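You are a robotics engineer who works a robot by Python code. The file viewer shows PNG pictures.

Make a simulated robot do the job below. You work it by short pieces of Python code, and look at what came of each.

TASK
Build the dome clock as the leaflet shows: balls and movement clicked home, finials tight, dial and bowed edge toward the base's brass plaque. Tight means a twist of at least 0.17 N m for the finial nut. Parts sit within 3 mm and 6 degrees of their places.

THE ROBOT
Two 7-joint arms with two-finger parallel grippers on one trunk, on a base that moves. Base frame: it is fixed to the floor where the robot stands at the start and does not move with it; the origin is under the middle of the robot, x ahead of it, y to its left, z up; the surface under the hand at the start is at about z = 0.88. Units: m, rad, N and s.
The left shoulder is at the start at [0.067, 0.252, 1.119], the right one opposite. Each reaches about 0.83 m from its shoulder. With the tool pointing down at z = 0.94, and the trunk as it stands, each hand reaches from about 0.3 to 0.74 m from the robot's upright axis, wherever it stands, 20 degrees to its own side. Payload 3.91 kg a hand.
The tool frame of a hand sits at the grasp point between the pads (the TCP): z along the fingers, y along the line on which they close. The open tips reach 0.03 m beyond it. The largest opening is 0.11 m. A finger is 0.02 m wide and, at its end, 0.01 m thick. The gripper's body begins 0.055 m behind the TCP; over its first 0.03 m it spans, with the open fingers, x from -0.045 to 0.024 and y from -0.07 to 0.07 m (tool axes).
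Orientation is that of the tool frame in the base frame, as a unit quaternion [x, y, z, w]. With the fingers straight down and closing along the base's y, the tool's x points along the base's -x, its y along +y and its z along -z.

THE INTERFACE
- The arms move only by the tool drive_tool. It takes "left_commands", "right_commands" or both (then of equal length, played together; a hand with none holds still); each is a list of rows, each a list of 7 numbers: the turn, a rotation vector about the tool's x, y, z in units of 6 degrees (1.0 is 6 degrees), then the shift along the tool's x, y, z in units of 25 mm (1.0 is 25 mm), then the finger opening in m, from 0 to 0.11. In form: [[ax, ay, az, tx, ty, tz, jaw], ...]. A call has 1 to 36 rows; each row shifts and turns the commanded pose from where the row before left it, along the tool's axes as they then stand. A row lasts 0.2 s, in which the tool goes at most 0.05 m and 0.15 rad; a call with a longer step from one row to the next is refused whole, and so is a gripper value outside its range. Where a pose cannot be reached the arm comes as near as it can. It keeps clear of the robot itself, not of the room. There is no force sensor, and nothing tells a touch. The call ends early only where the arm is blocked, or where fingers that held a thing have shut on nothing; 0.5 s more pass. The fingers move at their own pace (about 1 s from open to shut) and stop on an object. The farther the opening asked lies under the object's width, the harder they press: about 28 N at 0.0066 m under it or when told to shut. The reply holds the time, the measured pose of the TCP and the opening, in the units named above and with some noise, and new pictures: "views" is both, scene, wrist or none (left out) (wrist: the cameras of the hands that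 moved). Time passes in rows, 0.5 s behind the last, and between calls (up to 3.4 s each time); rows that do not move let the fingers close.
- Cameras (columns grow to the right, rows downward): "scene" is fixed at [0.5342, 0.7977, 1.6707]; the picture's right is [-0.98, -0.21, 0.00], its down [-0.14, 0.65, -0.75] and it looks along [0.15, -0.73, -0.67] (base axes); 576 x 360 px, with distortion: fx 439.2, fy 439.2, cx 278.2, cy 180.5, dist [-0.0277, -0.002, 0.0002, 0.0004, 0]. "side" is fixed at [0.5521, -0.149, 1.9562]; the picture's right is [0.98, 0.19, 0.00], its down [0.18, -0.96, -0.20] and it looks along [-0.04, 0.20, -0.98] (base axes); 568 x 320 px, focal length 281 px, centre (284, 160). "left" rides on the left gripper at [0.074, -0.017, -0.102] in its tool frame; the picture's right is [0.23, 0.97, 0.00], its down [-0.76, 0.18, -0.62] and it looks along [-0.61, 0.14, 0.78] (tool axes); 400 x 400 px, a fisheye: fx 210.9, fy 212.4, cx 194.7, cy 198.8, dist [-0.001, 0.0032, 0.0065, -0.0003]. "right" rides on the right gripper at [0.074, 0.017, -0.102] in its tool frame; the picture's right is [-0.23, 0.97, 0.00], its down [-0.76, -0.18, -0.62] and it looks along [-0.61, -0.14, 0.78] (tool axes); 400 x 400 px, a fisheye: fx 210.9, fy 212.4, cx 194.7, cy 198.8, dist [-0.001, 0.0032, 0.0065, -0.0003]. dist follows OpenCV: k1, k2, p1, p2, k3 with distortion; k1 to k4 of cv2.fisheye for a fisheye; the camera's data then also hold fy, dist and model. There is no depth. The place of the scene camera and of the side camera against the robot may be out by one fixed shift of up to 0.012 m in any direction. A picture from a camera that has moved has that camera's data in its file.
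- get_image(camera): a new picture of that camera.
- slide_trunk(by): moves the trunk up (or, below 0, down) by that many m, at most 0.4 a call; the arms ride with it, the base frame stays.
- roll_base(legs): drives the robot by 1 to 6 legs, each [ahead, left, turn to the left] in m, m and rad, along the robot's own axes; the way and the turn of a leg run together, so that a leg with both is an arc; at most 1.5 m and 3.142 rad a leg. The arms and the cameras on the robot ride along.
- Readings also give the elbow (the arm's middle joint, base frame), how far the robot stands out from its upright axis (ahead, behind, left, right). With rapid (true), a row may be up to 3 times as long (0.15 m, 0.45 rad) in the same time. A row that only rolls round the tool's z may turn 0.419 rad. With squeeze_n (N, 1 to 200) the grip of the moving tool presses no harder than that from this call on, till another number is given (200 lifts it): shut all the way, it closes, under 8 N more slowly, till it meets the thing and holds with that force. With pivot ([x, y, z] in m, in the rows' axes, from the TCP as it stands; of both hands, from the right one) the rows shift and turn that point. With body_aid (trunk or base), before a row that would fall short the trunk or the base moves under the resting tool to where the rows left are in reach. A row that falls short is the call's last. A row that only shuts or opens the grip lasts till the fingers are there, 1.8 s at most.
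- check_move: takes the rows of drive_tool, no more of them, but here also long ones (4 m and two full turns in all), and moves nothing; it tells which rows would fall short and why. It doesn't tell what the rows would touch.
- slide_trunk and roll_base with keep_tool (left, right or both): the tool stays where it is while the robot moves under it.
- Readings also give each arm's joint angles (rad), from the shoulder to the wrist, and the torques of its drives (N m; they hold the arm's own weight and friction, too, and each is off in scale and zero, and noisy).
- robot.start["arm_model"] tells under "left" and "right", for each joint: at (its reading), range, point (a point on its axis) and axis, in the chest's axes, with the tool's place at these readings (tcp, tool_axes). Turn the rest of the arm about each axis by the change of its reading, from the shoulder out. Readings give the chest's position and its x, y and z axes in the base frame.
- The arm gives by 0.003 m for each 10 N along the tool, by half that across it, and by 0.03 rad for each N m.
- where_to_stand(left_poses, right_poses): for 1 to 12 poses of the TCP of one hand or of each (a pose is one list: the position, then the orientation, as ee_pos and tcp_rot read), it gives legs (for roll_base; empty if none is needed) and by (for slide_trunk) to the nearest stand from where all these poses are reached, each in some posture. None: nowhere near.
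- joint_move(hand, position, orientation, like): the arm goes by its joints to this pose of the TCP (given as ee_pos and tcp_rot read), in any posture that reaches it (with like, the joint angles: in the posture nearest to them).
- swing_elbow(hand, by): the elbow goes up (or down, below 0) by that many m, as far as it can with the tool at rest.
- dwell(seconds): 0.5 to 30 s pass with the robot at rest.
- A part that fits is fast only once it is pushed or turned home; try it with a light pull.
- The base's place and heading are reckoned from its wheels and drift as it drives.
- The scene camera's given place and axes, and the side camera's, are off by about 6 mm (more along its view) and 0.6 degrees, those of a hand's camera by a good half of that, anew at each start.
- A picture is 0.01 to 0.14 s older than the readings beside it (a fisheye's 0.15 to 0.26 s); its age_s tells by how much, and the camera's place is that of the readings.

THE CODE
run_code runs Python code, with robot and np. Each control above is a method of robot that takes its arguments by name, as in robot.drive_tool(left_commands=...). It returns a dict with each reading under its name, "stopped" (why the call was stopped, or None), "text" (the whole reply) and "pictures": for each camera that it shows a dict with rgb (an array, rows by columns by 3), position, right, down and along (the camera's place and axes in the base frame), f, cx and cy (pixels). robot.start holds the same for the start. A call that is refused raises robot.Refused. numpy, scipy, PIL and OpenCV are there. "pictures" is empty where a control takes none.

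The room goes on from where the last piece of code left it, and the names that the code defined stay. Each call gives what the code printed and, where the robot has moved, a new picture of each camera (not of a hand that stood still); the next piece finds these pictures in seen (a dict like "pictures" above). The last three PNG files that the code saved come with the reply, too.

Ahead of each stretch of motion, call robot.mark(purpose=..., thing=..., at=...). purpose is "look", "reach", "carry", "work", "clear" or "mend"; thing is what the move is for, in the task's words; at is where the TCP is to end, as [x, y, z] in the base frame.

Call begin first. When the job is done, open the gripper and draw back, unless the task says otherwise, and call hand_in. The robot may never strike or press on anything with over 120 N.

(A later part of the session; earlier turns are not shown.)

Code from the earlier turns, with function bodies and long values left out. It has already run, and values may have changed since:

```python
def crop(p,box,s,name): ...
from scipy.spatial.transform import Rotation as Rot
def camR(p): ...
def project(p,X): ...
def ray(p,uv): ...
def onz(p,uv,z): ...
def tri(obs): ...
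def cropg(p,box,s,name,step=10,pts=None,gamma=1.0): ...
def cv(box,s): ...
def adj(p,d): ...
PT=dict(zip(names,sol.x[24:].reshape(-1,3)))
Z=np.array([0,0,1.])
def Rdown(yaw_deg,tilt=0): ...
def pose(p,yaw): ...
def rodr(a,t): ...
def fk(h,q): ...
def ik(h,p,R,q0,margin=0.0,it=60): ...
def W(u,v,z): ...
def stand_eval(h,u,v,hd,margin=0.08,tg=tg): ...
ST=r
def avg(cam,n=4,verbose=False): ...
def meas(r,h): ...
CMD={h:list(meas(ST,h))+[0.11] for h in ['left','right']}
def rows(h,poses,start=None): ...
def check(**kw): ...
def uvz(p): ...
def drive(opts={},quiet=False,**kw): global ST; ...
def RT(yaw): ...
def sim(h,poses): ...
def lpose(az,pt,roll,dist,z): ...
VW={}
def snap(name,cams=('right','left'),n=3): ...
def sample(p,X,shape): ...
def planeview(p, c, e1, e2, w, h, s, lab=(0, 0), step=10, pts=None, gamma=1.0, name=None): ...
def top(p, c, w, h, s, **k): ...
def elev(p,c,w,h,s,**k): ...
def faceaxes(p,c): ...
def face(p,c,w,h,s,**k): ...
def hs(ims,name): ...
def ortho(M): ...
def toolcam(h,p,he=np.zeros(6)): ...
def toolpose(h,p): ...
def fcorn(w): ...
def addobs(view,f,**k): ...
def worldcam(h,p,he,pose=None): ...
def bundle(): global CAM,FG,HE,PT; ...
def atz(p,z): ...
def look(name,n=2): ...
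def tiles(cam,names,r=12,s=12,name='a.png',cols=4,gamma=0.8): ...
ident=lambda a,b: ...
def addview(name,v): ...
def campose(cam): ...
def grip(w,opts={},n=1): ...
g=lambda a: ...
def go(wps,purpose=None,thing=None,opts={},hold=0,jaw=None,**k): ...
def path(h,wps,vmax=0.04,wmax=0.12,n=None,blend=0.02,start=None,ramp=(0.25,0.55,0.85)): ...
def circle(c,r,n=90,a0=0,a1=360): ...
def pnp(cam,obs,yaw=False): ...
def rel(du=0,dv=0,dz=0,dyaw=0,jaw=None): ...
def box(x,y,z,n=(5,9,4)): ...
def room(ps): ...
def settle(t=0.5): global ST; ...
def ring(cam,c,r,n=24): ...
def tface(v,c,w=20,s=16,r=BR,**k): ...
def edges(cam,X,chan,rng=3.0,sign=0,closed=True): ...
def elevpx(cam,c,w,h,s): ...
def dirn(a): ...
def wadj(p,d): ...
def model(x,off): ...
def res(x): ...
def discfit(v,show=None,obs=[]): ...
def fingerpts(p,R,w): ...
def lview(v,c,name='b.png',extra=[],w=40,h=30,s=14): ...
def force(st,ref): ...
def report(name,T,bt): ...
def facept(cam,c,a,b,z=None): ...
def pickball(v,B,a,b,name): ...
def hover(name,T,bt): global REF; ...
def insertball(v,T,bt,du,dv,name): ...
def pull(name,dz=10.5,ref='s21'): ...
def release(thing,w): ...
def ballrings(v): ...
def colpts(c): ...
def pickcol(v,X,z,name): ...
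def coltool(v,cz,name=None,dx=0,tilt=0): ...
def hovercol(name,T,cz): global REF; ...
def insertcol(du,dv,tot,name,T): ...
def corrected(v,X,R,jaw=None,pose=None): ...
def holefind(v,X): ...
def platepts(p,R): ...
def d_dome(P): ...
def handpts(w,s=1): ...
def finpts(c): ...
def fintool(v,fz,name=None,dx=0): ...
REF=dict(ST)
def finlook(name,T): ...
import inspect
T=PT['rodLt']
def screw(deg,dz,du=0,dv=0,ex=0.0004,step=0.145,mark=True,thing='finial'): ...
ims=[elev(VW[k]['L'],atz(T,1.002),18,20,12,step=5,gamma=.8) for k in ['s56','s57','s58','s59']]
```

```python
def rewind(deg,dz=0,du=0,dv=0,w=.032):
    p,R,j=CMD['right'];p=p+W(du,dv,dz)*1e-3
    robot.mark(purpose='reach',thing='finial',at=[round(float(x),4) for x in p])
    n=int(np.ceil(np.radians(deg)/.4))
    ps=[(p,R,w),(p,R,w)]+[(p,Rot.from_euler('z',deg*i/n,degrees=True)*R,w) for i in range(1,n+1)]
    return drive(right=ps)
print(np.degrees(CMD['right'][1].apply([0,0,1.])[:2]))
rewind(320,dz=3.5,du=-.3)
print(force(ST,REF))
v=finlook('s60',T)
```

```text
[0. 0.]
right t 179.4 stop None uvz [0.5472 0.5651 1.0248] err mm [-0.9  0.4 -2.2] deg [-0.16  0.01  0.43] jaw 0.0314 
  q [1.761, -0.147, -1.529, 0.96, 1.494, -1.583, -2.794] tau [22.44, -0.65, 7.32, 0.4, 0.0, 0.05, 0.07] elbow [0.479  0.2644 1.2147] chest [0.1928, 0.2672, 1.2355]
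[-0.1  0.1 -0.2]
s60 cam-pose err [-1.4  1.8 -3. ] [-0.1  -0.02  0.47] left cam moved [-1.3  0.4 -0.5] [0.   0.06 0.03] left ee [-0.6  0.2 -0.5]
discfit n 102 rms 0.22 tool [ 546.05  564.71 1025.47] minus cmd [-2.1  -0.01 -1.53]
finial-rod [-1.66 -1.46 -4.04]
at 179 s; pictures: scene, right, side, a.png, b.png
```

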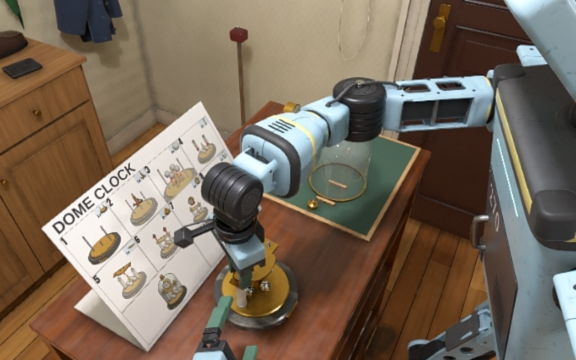

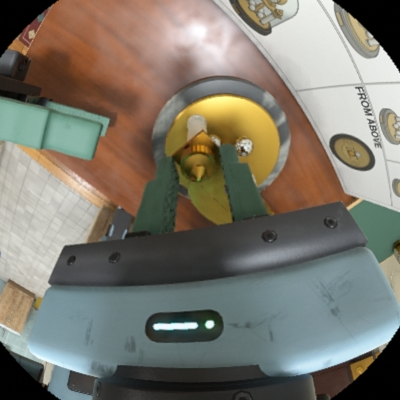

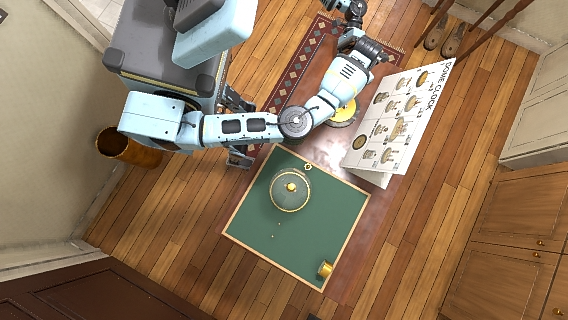

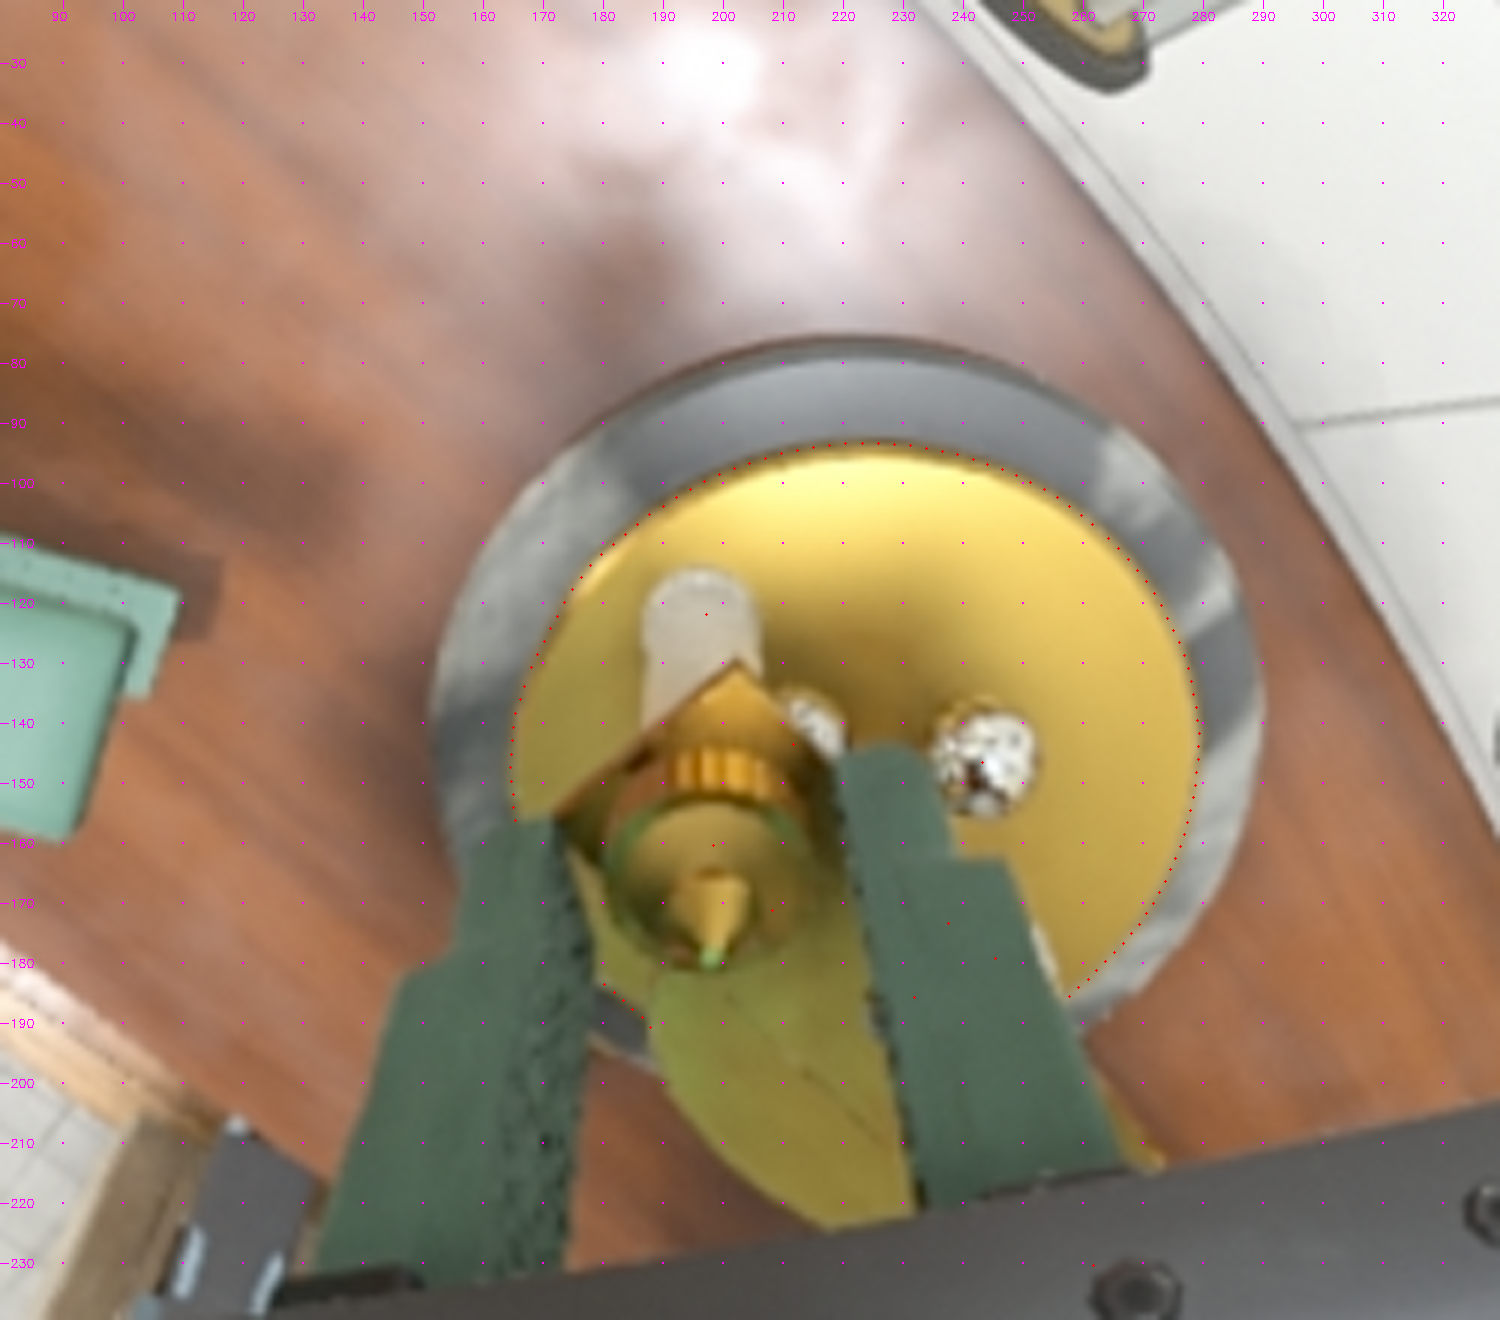

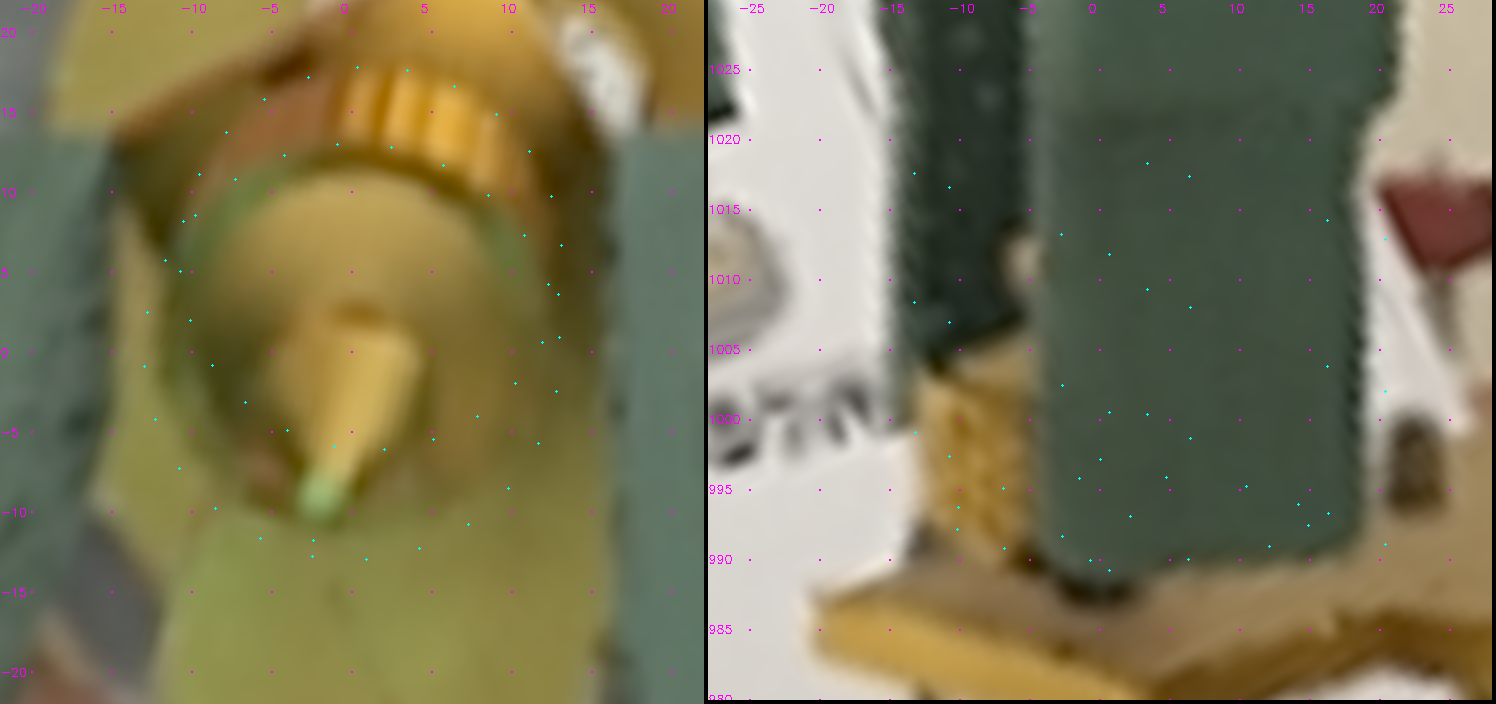

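```python
def stroke(deg,dz=-3.,du=0,dv=0,step=.3,shut=True):
    p,R,j=CMD['right'];e=p+W(du,dv,dz)*1e-3
    robot.mark(purpose='work',thing='finial',at=[round(float(x),4) for x in e])
    ps=[(p,R,0.)] if shut else []
    a=np.radians(deg);rz=lambda x:Rot.from_euler('z',-x)*R
    ps+=[((p+e)/2,rz(.06),0.),(e,rz(.2),0.)]
    n=int(np.ceil((a-.2)/step));ps+=[(e,rz(.2+(a-.2)*i/n),0.) for i in range(1,n+1)]
    r=drive(right=ps)
    if r['stopped']: CMD['right']=list(meas(r,'right'))+[0.]
    print('F',force(ST,REF));return r
stroke(320,dz=-3.5,du=.2)
v=finlook('s61',T)
hs([elev(VW[k]['L'],atz(T,1.002),18,20,16,step=5,gamma=.8) for k in ['s59','s61']],'c.png')
```

```text
right t 184.2 stop None uvz [0.5491 0.5647 1.024 ] err mm [0.7 0.  0.5] deg [-0.21 -0.14  0.43] jaw 0.0225 
  q [1.676, -0.155, -1.382, 0.958, 1.332, -1.66, 2.777] tau [19.49, -0.57, 4.97, 1.15, -0.01, 0.1, 0.07] elbow [0.4738 0.2635 1.191 ] chest [0.1922, 0.2679, 1.2374]
F [ 0.3 -0.2  6.5]
s61 cam-pose err [-0.2  1.  -1.1] [ 0.11 -0.12  0.38] left cam moved [-1.6  0.1 -0.1] [0.   0.03 0.03] left ee [-0.8 -0.1 -0.2]
discfit n 102 rms 0.18 tool [ 550.26  564.89 1023.81] minus cmd [1.91 0.17 0.31]
finial-rod [ 2.61 -1.24 -5.7 ]
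at 184 s; pictures: scene, right, side, a.png, b.png, c.png
```

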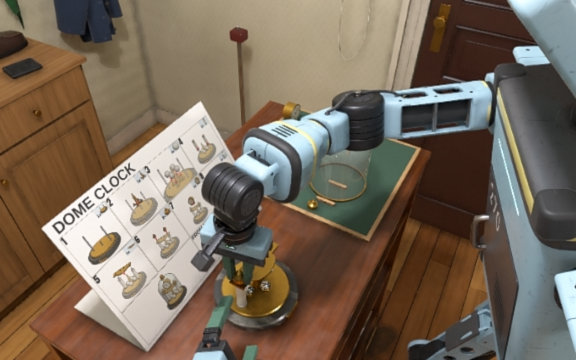

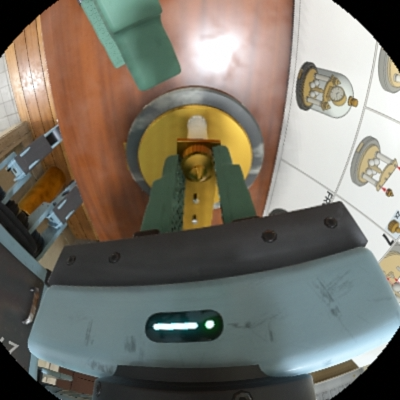

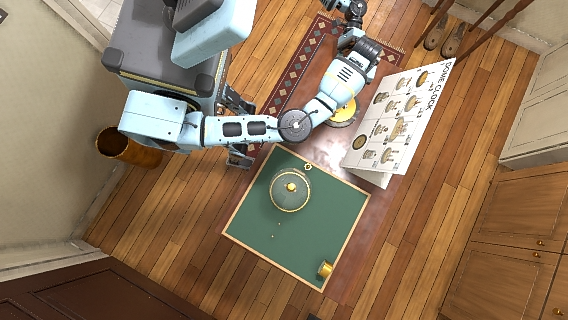

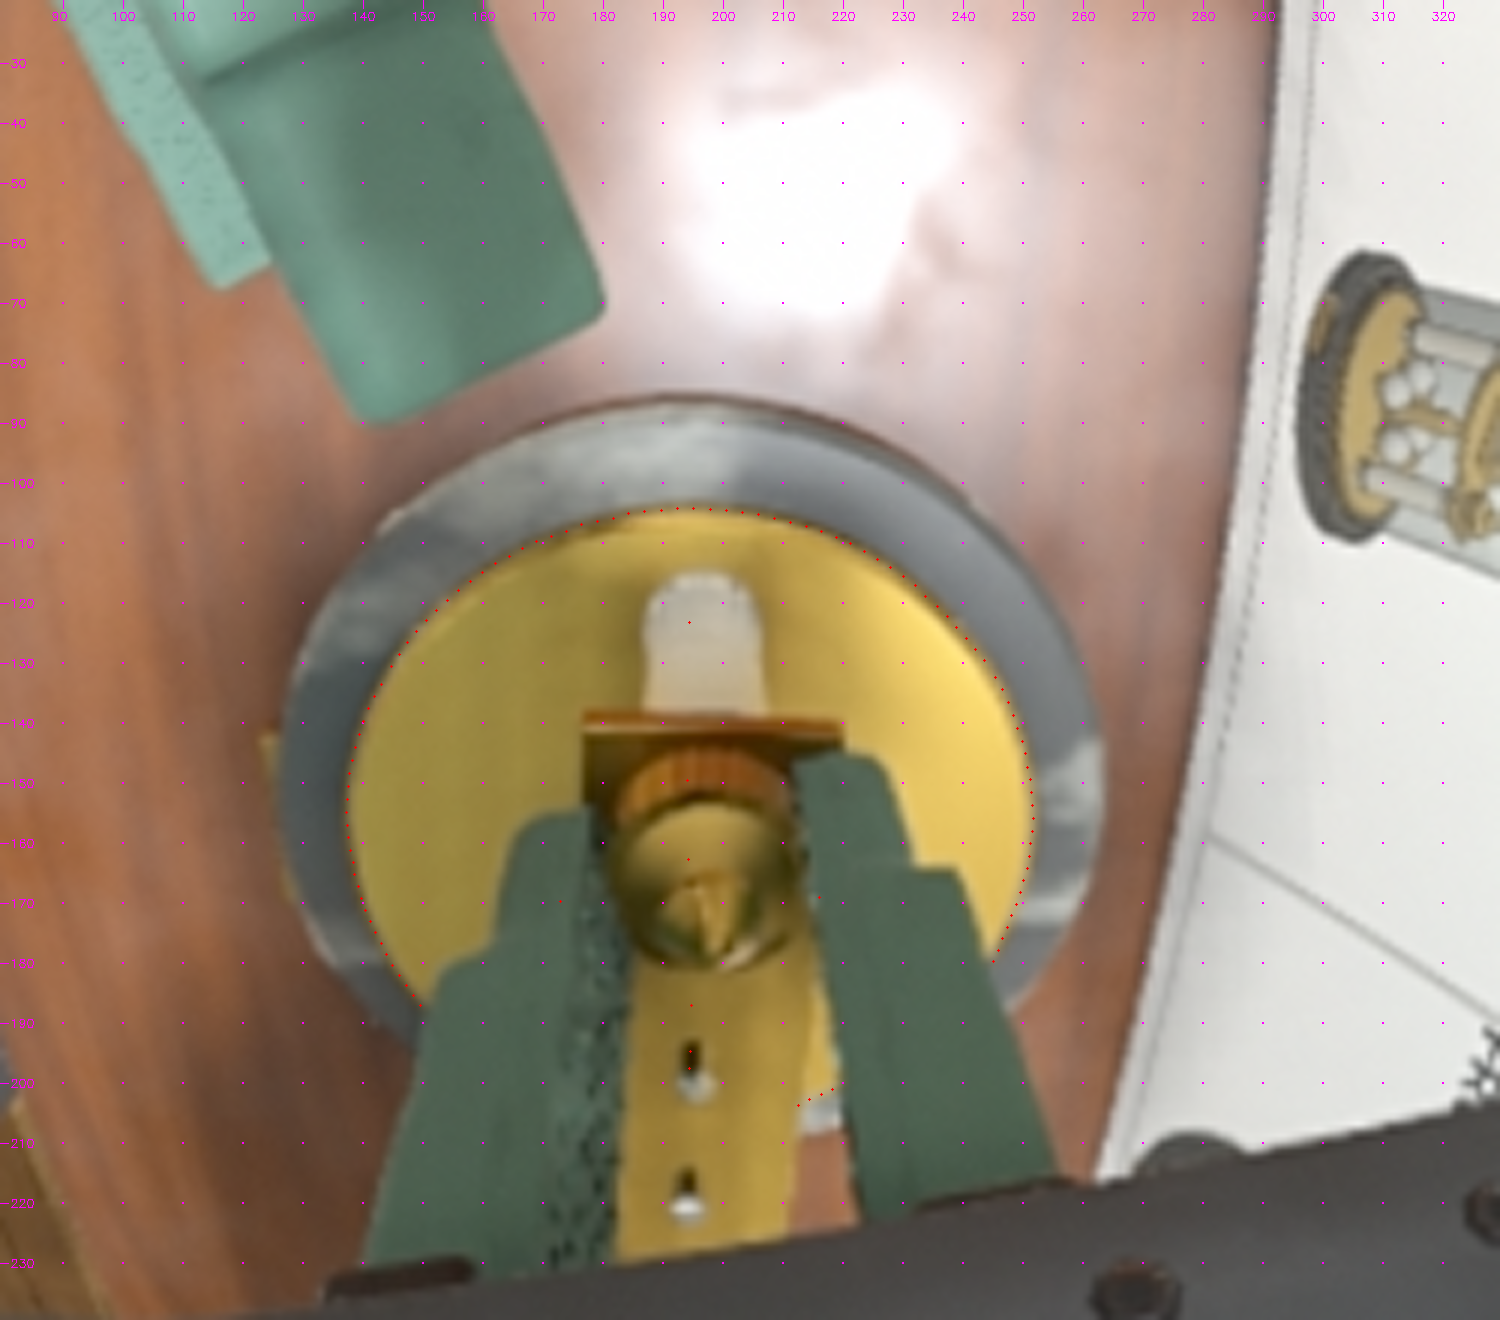

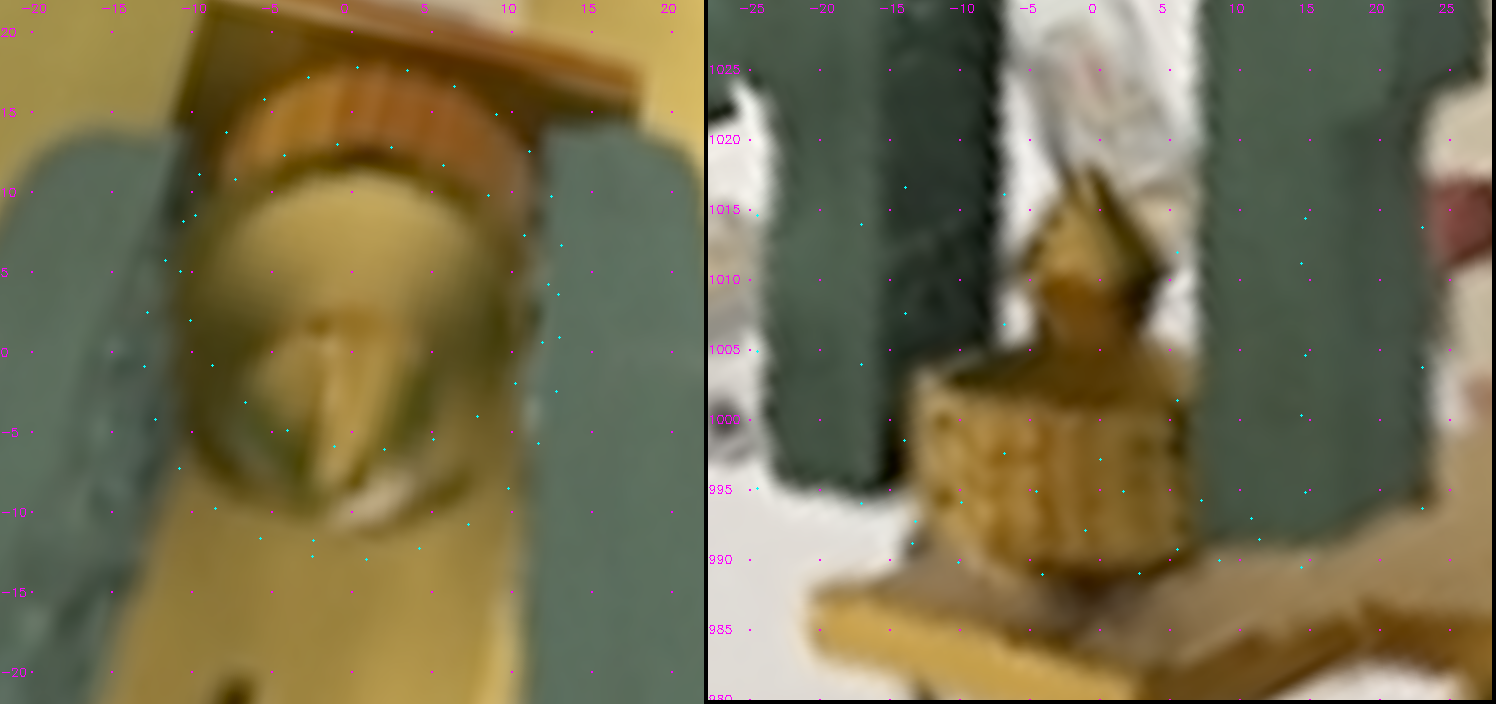

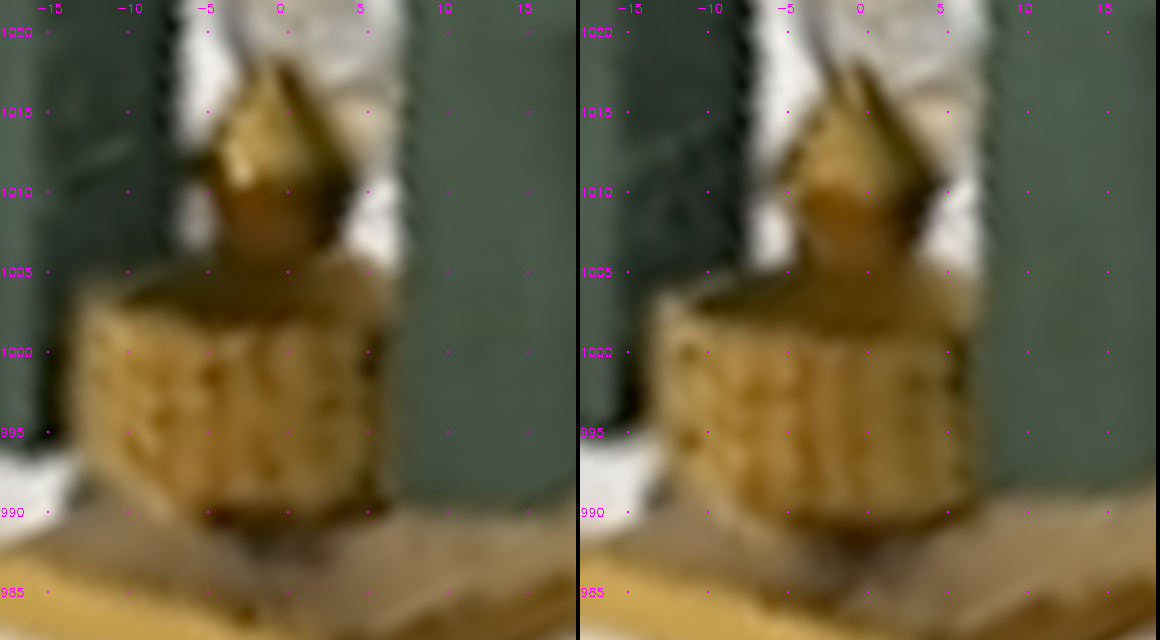

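```python
rewind(320,dz=2.5)
stroke(320,dz=-2.5,step=.38)
v=look('s62',n=4)
from scipy.ndimage import shift as ndshift, gaussian_filter
def zshift(a,b,c,w,h,s=10):
    A=elev(a,c,w,h,s,step=0).astype(float);best=[]
    d=c-a['position'];d[2]=0;d/=np.linalg.norm(d);e1=np.cross(d,Z)
    f=lambda I:(I-I.mean((0,1)))/I.std()
    def cost(x): return (f(planeview(b,c+e1*x[0]*1e-3+Z*x[1]*1e-3,e1,Z,w,h,s,step=0).astype(float))-f(A)).ravel()
    from scipy.optimize import minimize
    r=minimize(lambda x:(cost(x)**2).mean(),[0,0],method='Nelder-Mead',options=dict(initial_simplex=[[0,0],[.5,0],[0,-.5]],xatol=.02,fatol=1e-4))
    return np.round(r.x,2)
for a,b in [('s59','s61'),('s61','s62')]:
    print(a,b,'finial',zshift(VW[a]['L'],VW[b]['L'],atz(T,1.003),5,16),'plate',zshift(VW[a]['L'],VW[b]['L'],atz(T,.980),22,6))
hs([elev(VW[k]['L'],atz(T,1.000),18,22,14,step=5,gamma=.8) for k in ['s59','s61','s62']],'c.png')
```

```text
right t 187.9 stop None uvz [0.5482 0.5648 1.0239] err mm [-0.2  0.1 -2.1] deg [-0.07  0.09  0.43] jaw 0.0321 
  q [1.754, -0.147, -1.522, 0.958, 1.485, -1.585, -2.794] tau [22.55, -0.48, 7.04, 1.39, -0.1, 0.1, 0.02] elbow [0.4772 0.2631 1.2118] chest [0.1941, 0.2677, 1.2356]
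right t 192.1 stop None uvz [0.5486 0.5652 1.0219] err mm [ 0.2  0.5 -1.6] deg [-0.16 -0.04  0.35] jaw 0.0223 
  q [1.676, -0.159, -1.372, 0.955, 1.323, -1.67, 2.777] tau [20.31, -1.33, 5.71, 1.16, -0.34, 0.06, 0.11] elbow [0.4716 0.2681 1.1885] chest [0.1941, 0.2678, 1.2351]
F [-1.  0.  4.]
s62 cam-pose err [ 0.2  1.3 -0.7] [-0.12 -0.06  0.28] left cam moved [-1.6  0.3 -0.4] [-0.01  0.05  0.03] left ee [-0.9  0.1 -0.5]
s59 s61 finial [ 0.12 -0.47] plate [-0.01  0.19]
s61 s62 finial [ 0.07 -0.68] plate [0. 0.]
at 192 s; pictures: scene, side, c.png
```

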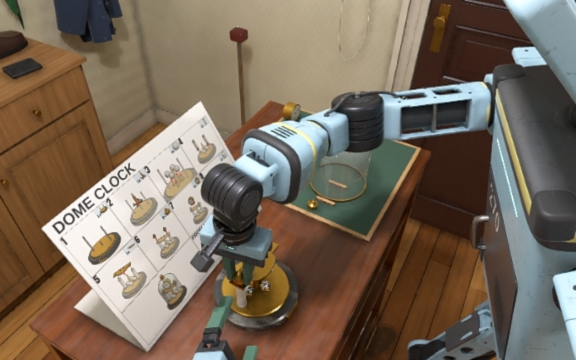

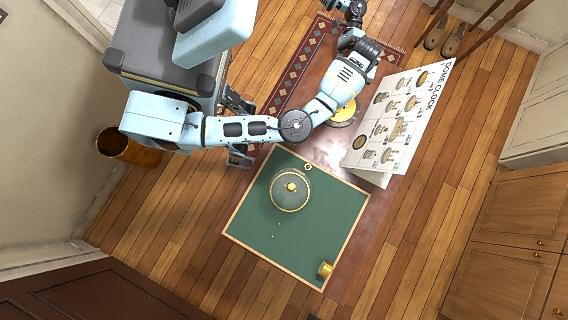

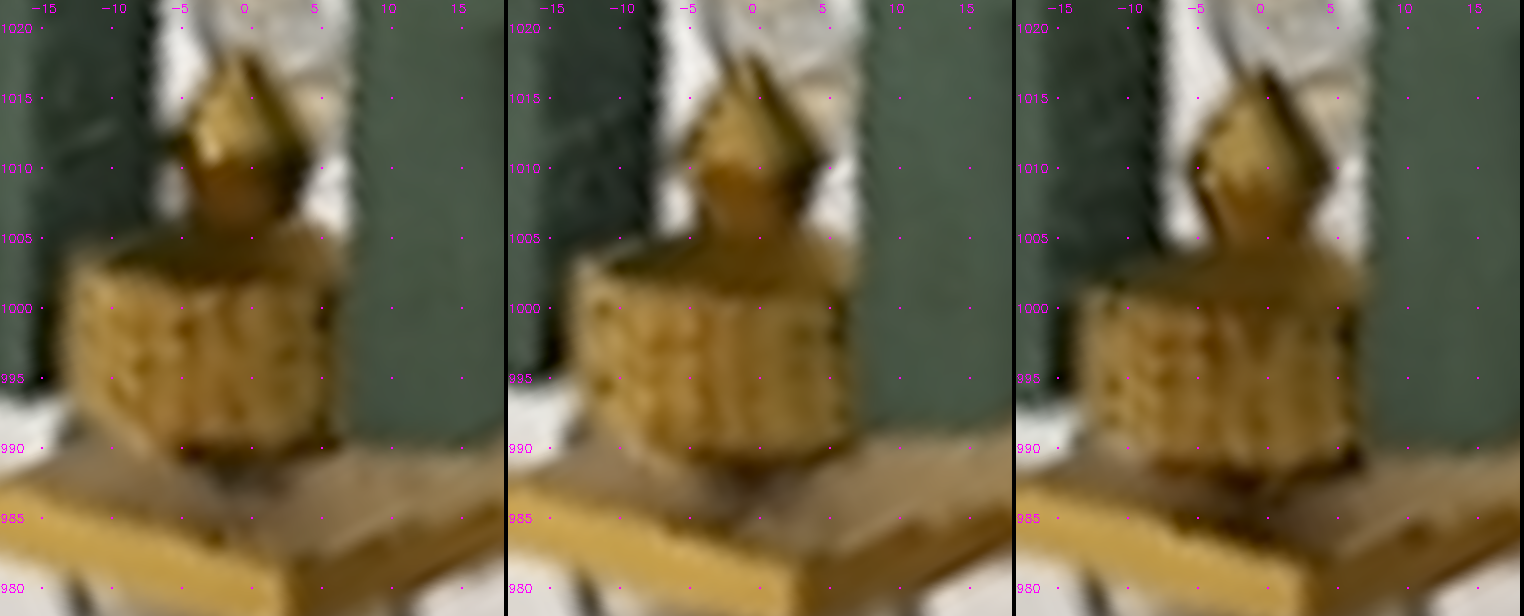

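```python
def stroke(deg,dz=-3.,du=0,dv=0,step=.38,shut=True,sq=None):
    p,R,j=CMD['right'];e=p+W(du,dv,dz)*1e-3
    robot.mark(purpose='work',thing='finial',at=[round(float(x),4) for x in e])
    ps=[(p,R,0.)] if shut else []
    a=np.radians(deg);rz=lambda x:Rot.from_euler('z',-x)*R
    ps+=[((p+e)/2,rz(.06),0.),(e,rz(.2),0.)]
    n=int(np.ceil((a-.2)/step));ps+=[(e,rz(.2+(a-.2)*i/n),0.) for i in range(1,n+1)]
    r=drive(right=ps,opts={} if sq is None else dict(squeeze_n=sq))
    if r['stopped']: CMD['right']=list(meas(r,'right'))+[0.]
    print('F',force(ST,REF));return r
def prog(a,b,T):
    f=zshift(VW[a]['L'],VW[b]['L'],atz(T,1.002),5,16);p=zshift(VW[a]['L'],VW[b]['L'],atz(T,.978),22,5)
    print(a,b,'finial',f,'plate',p,'sunk',round(p[1]-f[1],2));return p[1]-f[1]
rewind(320,dz=2.)
stroke(320,dz=-1.5,sq=9)
v=look('s63',n=4);prog('s62','s63',T)
hs([elev(VW[k]['L'],atz(T,1.000),18,22,14,step=5,gamma=.8) for k in ['s61','s62','s63']],'c.png')
```

```text
right t 195.8 stop None uvz [0.5483 0.5658 1.0219] err mm [-0.1  1.1 -3.6] deg [-0.17 -0.15  0.43] jaw 0.0324 
  q [1.761, -0.148, -1.534, 0.956, 1.496, -1.578, -2.794] tau [22.33, -0.06, 7.11, 0.69, -0.13, 0.14, 0.02] elbow [0.4773 0.2646 1.2151] chest [0.194, 0.2678, 1.2358]
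right t 200.6 stop None uvz [0.5508 0.5651 1.0207] err mm [ 2.5  0.4 -3.3] deg [0.11 0.2  0.27] jaw 0.0224 
  q [1.676, -0.154, -1.377, 0.96, 1.332, -1.662, 2.779] tau [22.16, -0.78, 7.31, 2.59, -0.16, 0.12, 0.04] elbow [0.4765 0.2641 1.1888] chest [0.1943, 0.2678, 1.2354]
F [ 0.1 -0.4 -1.3]
s63 cam-pose err [ 0.3  1.7 -3.2] [0.07 0.16 0.26] left cam moved [-1.3  0.4 -0.5] [-0.01  0.07  0.02] left ee [-0.6  0.2 -0.5]
s62 s63 finial [ 0.27 -0.87] plate [ 0.17 -0.33] sunk 0.54
at 201 s; pictures: scene, side, c.png
```

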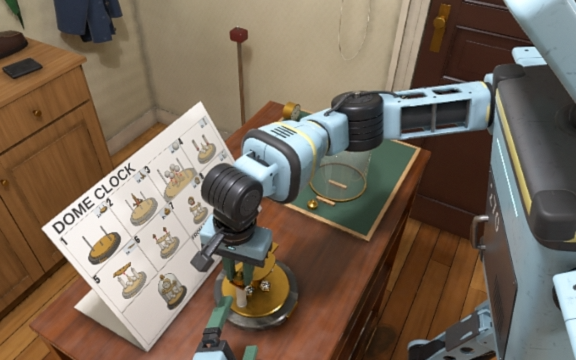

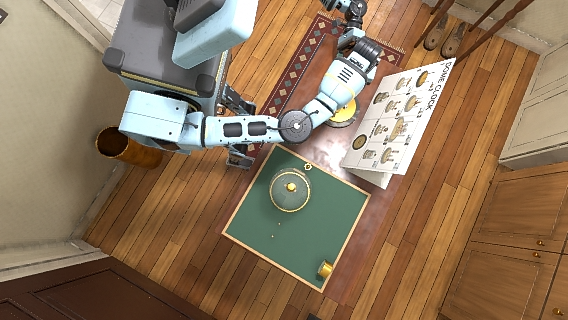

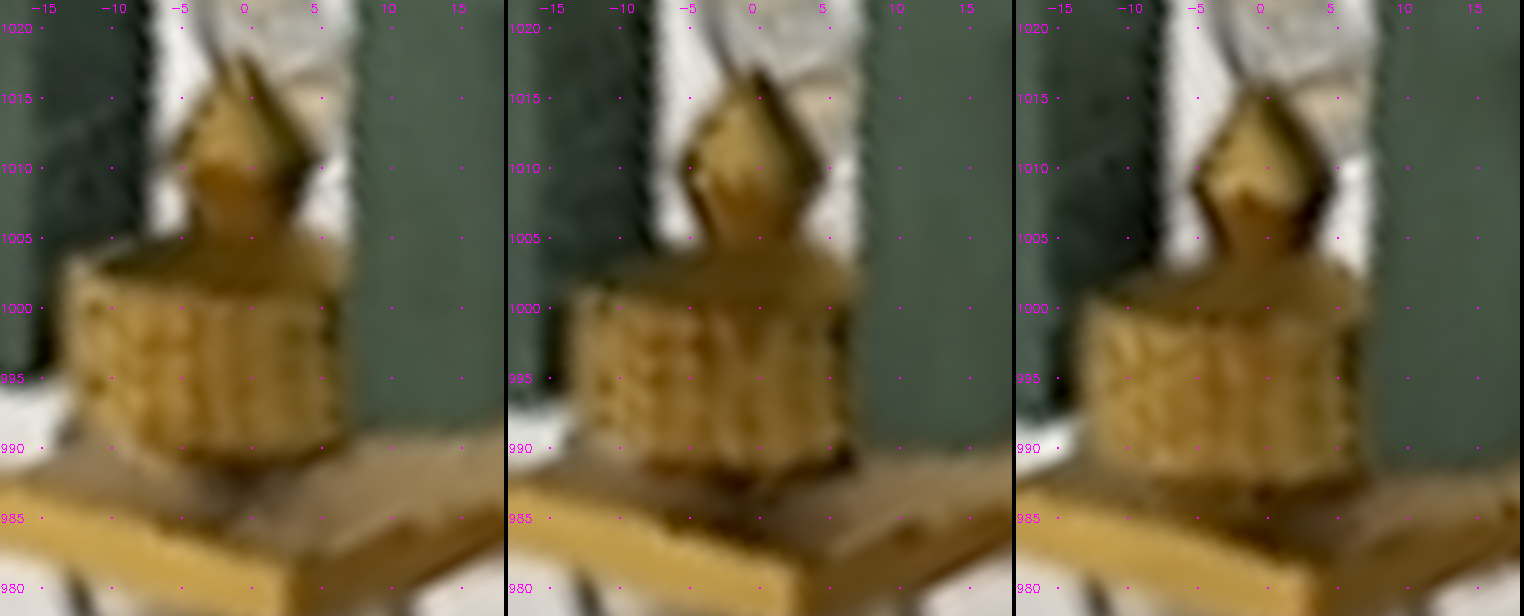

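```python
last='s63'
for k in ['s64','s65']:
    rewind(320,dz=1.4)
    r=stroke(320,dz=-1.2,sq=9)
    v=look(k,n=4);d=prog(last,k,T);last=k
    if d<.4 or r['stopped']: break
prog('s59',last,T)
hs([elev(VW[k]['L'],atz(T,1.000),18,22,14,step=5,gamma=.8) for k in ['s63','s64','s65'] if k in VW],'c.png')
```

```text
right t 204.3 stop None uvz [0.5493 0.5646 1.0229] err mm [ 1.  -0.1 -2.5] deg [-0.17 -0.15  0.54] jaw 0.0319 
  q [1.752, -0.147, -1.522, 0.96, 1.484, -1.583, -2.796] tau [21.92, 0.0, 7.02, 1.25, -0.14, 0.2, 0.07] elbow [0.479  0.2633 1.2101] chest [0.1938, 0.2678, 1.236]
right t 209.1 stop None uvz [0.5474 0.5645 1.0218] err mm [-1.  -0.3 -2.4] deg [0.11 0.2  0.03] jaw 0.0238 
  q [1.672, -0.154, -1.377, 0.958, 1.33, -1.66, 2.78] tau [23.05, -1.17, 6.37, 1.2, -0.09, -0.07, 0.04] elbow [0.4746 0.2633 1.1897] chest [0.1939, 0.2679, 1.236]
F [ 0.   0.7 -0. ]
s64 cam-pose err [ 0.3  2.  -3.1] [0.13 0.1  0.14] left cam moved [-0.5  0.4 -0.9] [ 0.08  0.01 -0.03] left ee [-1.5  0.7 -1.4]
s63 s64 finial [0.03 0.01] plate [0.09 0.57] sunk 0.56
right t 212.8 stop None uvz [0.5486 0.5635 1.0226] err mm [ 0.3 -1.2 -3. ] deg [-0.16  0.01  0.33] jaw 0.0319 
  q [1.761, -0.147, -1.536, 0.956, 1.497, -1.576, -2.794] tau [23.26, 0.11, 7.38, 0.82, -0.16, 0.07, 0.01] elbow [0.4804 0.2627 1.2147] chest [0.194, 0.2678, 1.2358]
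right t 217.8 stop None uvz [0.5488 0.5648 1.0202] err mm [ 0.5  0.  -4.2] deg [0.06 0.1  0.51] jaw 0.0236 
  q [1.679, -0.154, -1.384, 0.958, 1.337, -1.658, 2.775] tau [22.92, -1.05, 7.02, 1.4, -0.09, -0.03, 0.02] elbow [0.4751 0.2684 1.1927] chest [0.1942, 0.2679, 1.2355]
F [ 0.   0.4 -1. ]
s65 cam-pose err [-0.3  2.1 -1.6] [0.04 0.1  0.52] left cam moved [-0.5  0.3 -1. ] [ 0.08  0.02 -0.03] left ee [-1.5  0.6 -1.5]
s64 s65 finial [-0.04  0.15] plate [-0.11  0.16] sunk 0.01
s59 s65 finial [ 0.33 -2.56] plate [0.14 0.65] sunk 3.21
at 218 s; pictures: scene, side, c.png
```

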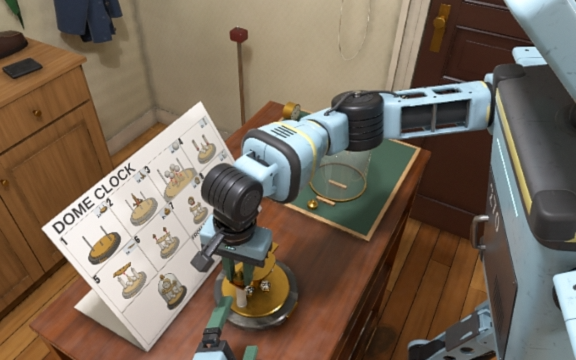

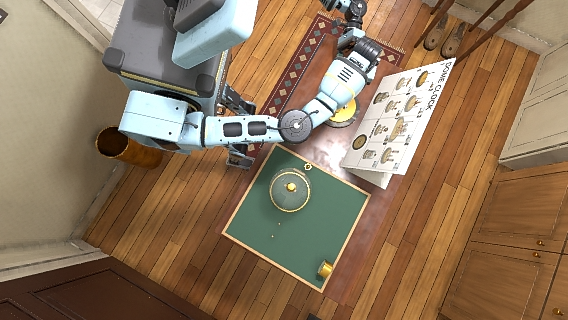

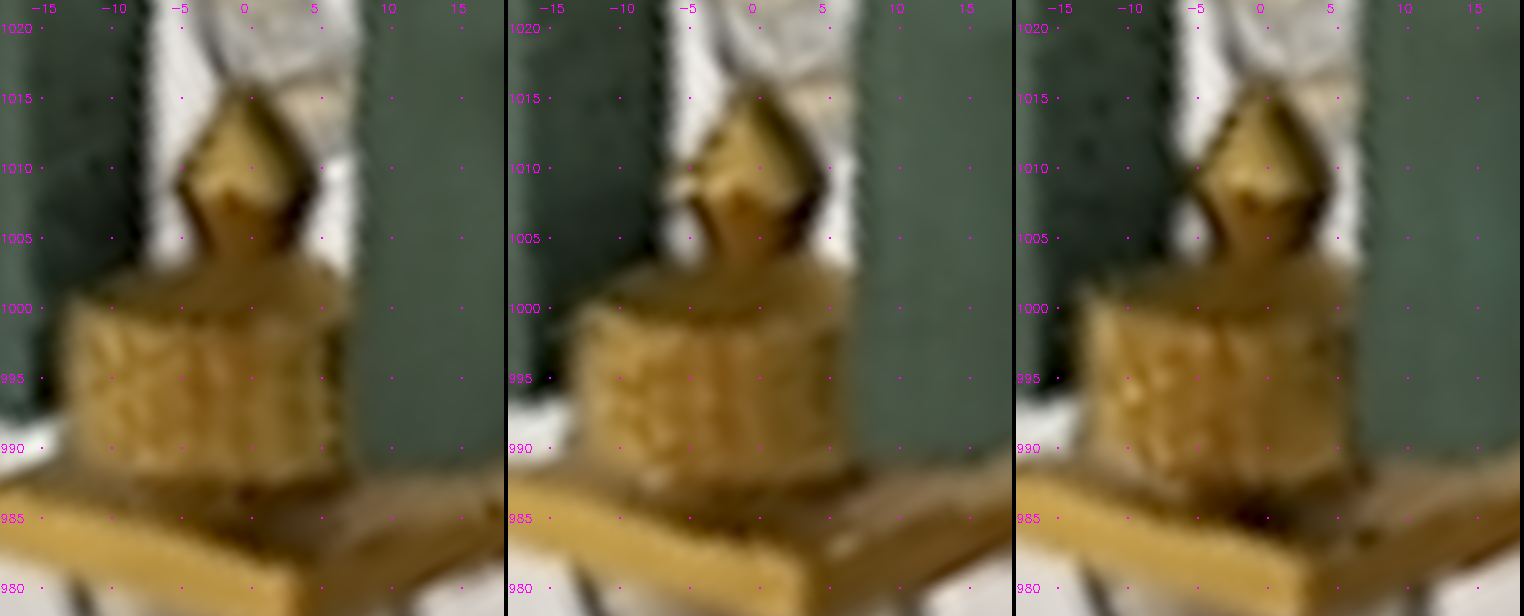

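```python
rewind(320,dz=1.4)
v0=look('s66');t0=ST['right_joint torques'][6]
r=stroke(40,dz=-1.5,sq=200,step=.14)
v=finlook('s67',T)
print(zshift(v0['L'],v['L'],atz(PT['rodRt'],.985),14,14))
```

```text
right t 221.6 stop None uvz [0.5484 0.5642 1.0216] err mm [ 0.1 -0.5 -4.2] deg [-0.07  0.09  0.33] jaw 0.0328 
  q [1.752, -0.145, -1.518, 0.96, 1.484, -1.585, -2.793] tau [23.21, -0.49, 7.77, 0.54, 0.04, -0.01, -0.03] elbow [0.4746 0.2657 1.2098] chest [0.1941, 0.2677, 1.2357]
s66 cam-pose err [-0.7  1.8 -2.9] [-0.09  0.21  0.3 ] left cam moved [-0.4  0.2 -0.7] [ 0.09 -0.   -0.03] left ee [-1.4  0.5 -1.3]
right t 223.6 stop None uvz [0.5487 0.5648 1.0211] err mm [ 0.4  0.1 -3.2] deg [-0.04  0.11  0.32] jaw 0.0238 
  q [1.745, -0.148, -1.51, 0.955, 1.471, -1.587, -2.1] tau [21.39, -0.37, 6.48, 0.81, -0.21, 0.11, 0.11] elbow [0.4764 0.2673 1.2102] chest [0.1937, 0.2678, 1.2358]
F [-0.8 -0.1  2.4]
s67 cam-pose err [-1.1  1.9 -2.3] [ 0.05 -0.05  0.46] left cam moved [-0.7  0.1 -0.7] [ 0.08 -0.02 -0.03] left ee [-1.7  0.4 -1.2]
discfit n 90 rms 0.17 tool [ 548.89  565.79 1023.54] minus cmd [ 0.54  1.07 -0.76]
finial-rod [ 1.16 -0.31 -5.97]
[-0.04 -0.02]
at 224 s; pictures: scene, right, side, a.png, b.png
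```

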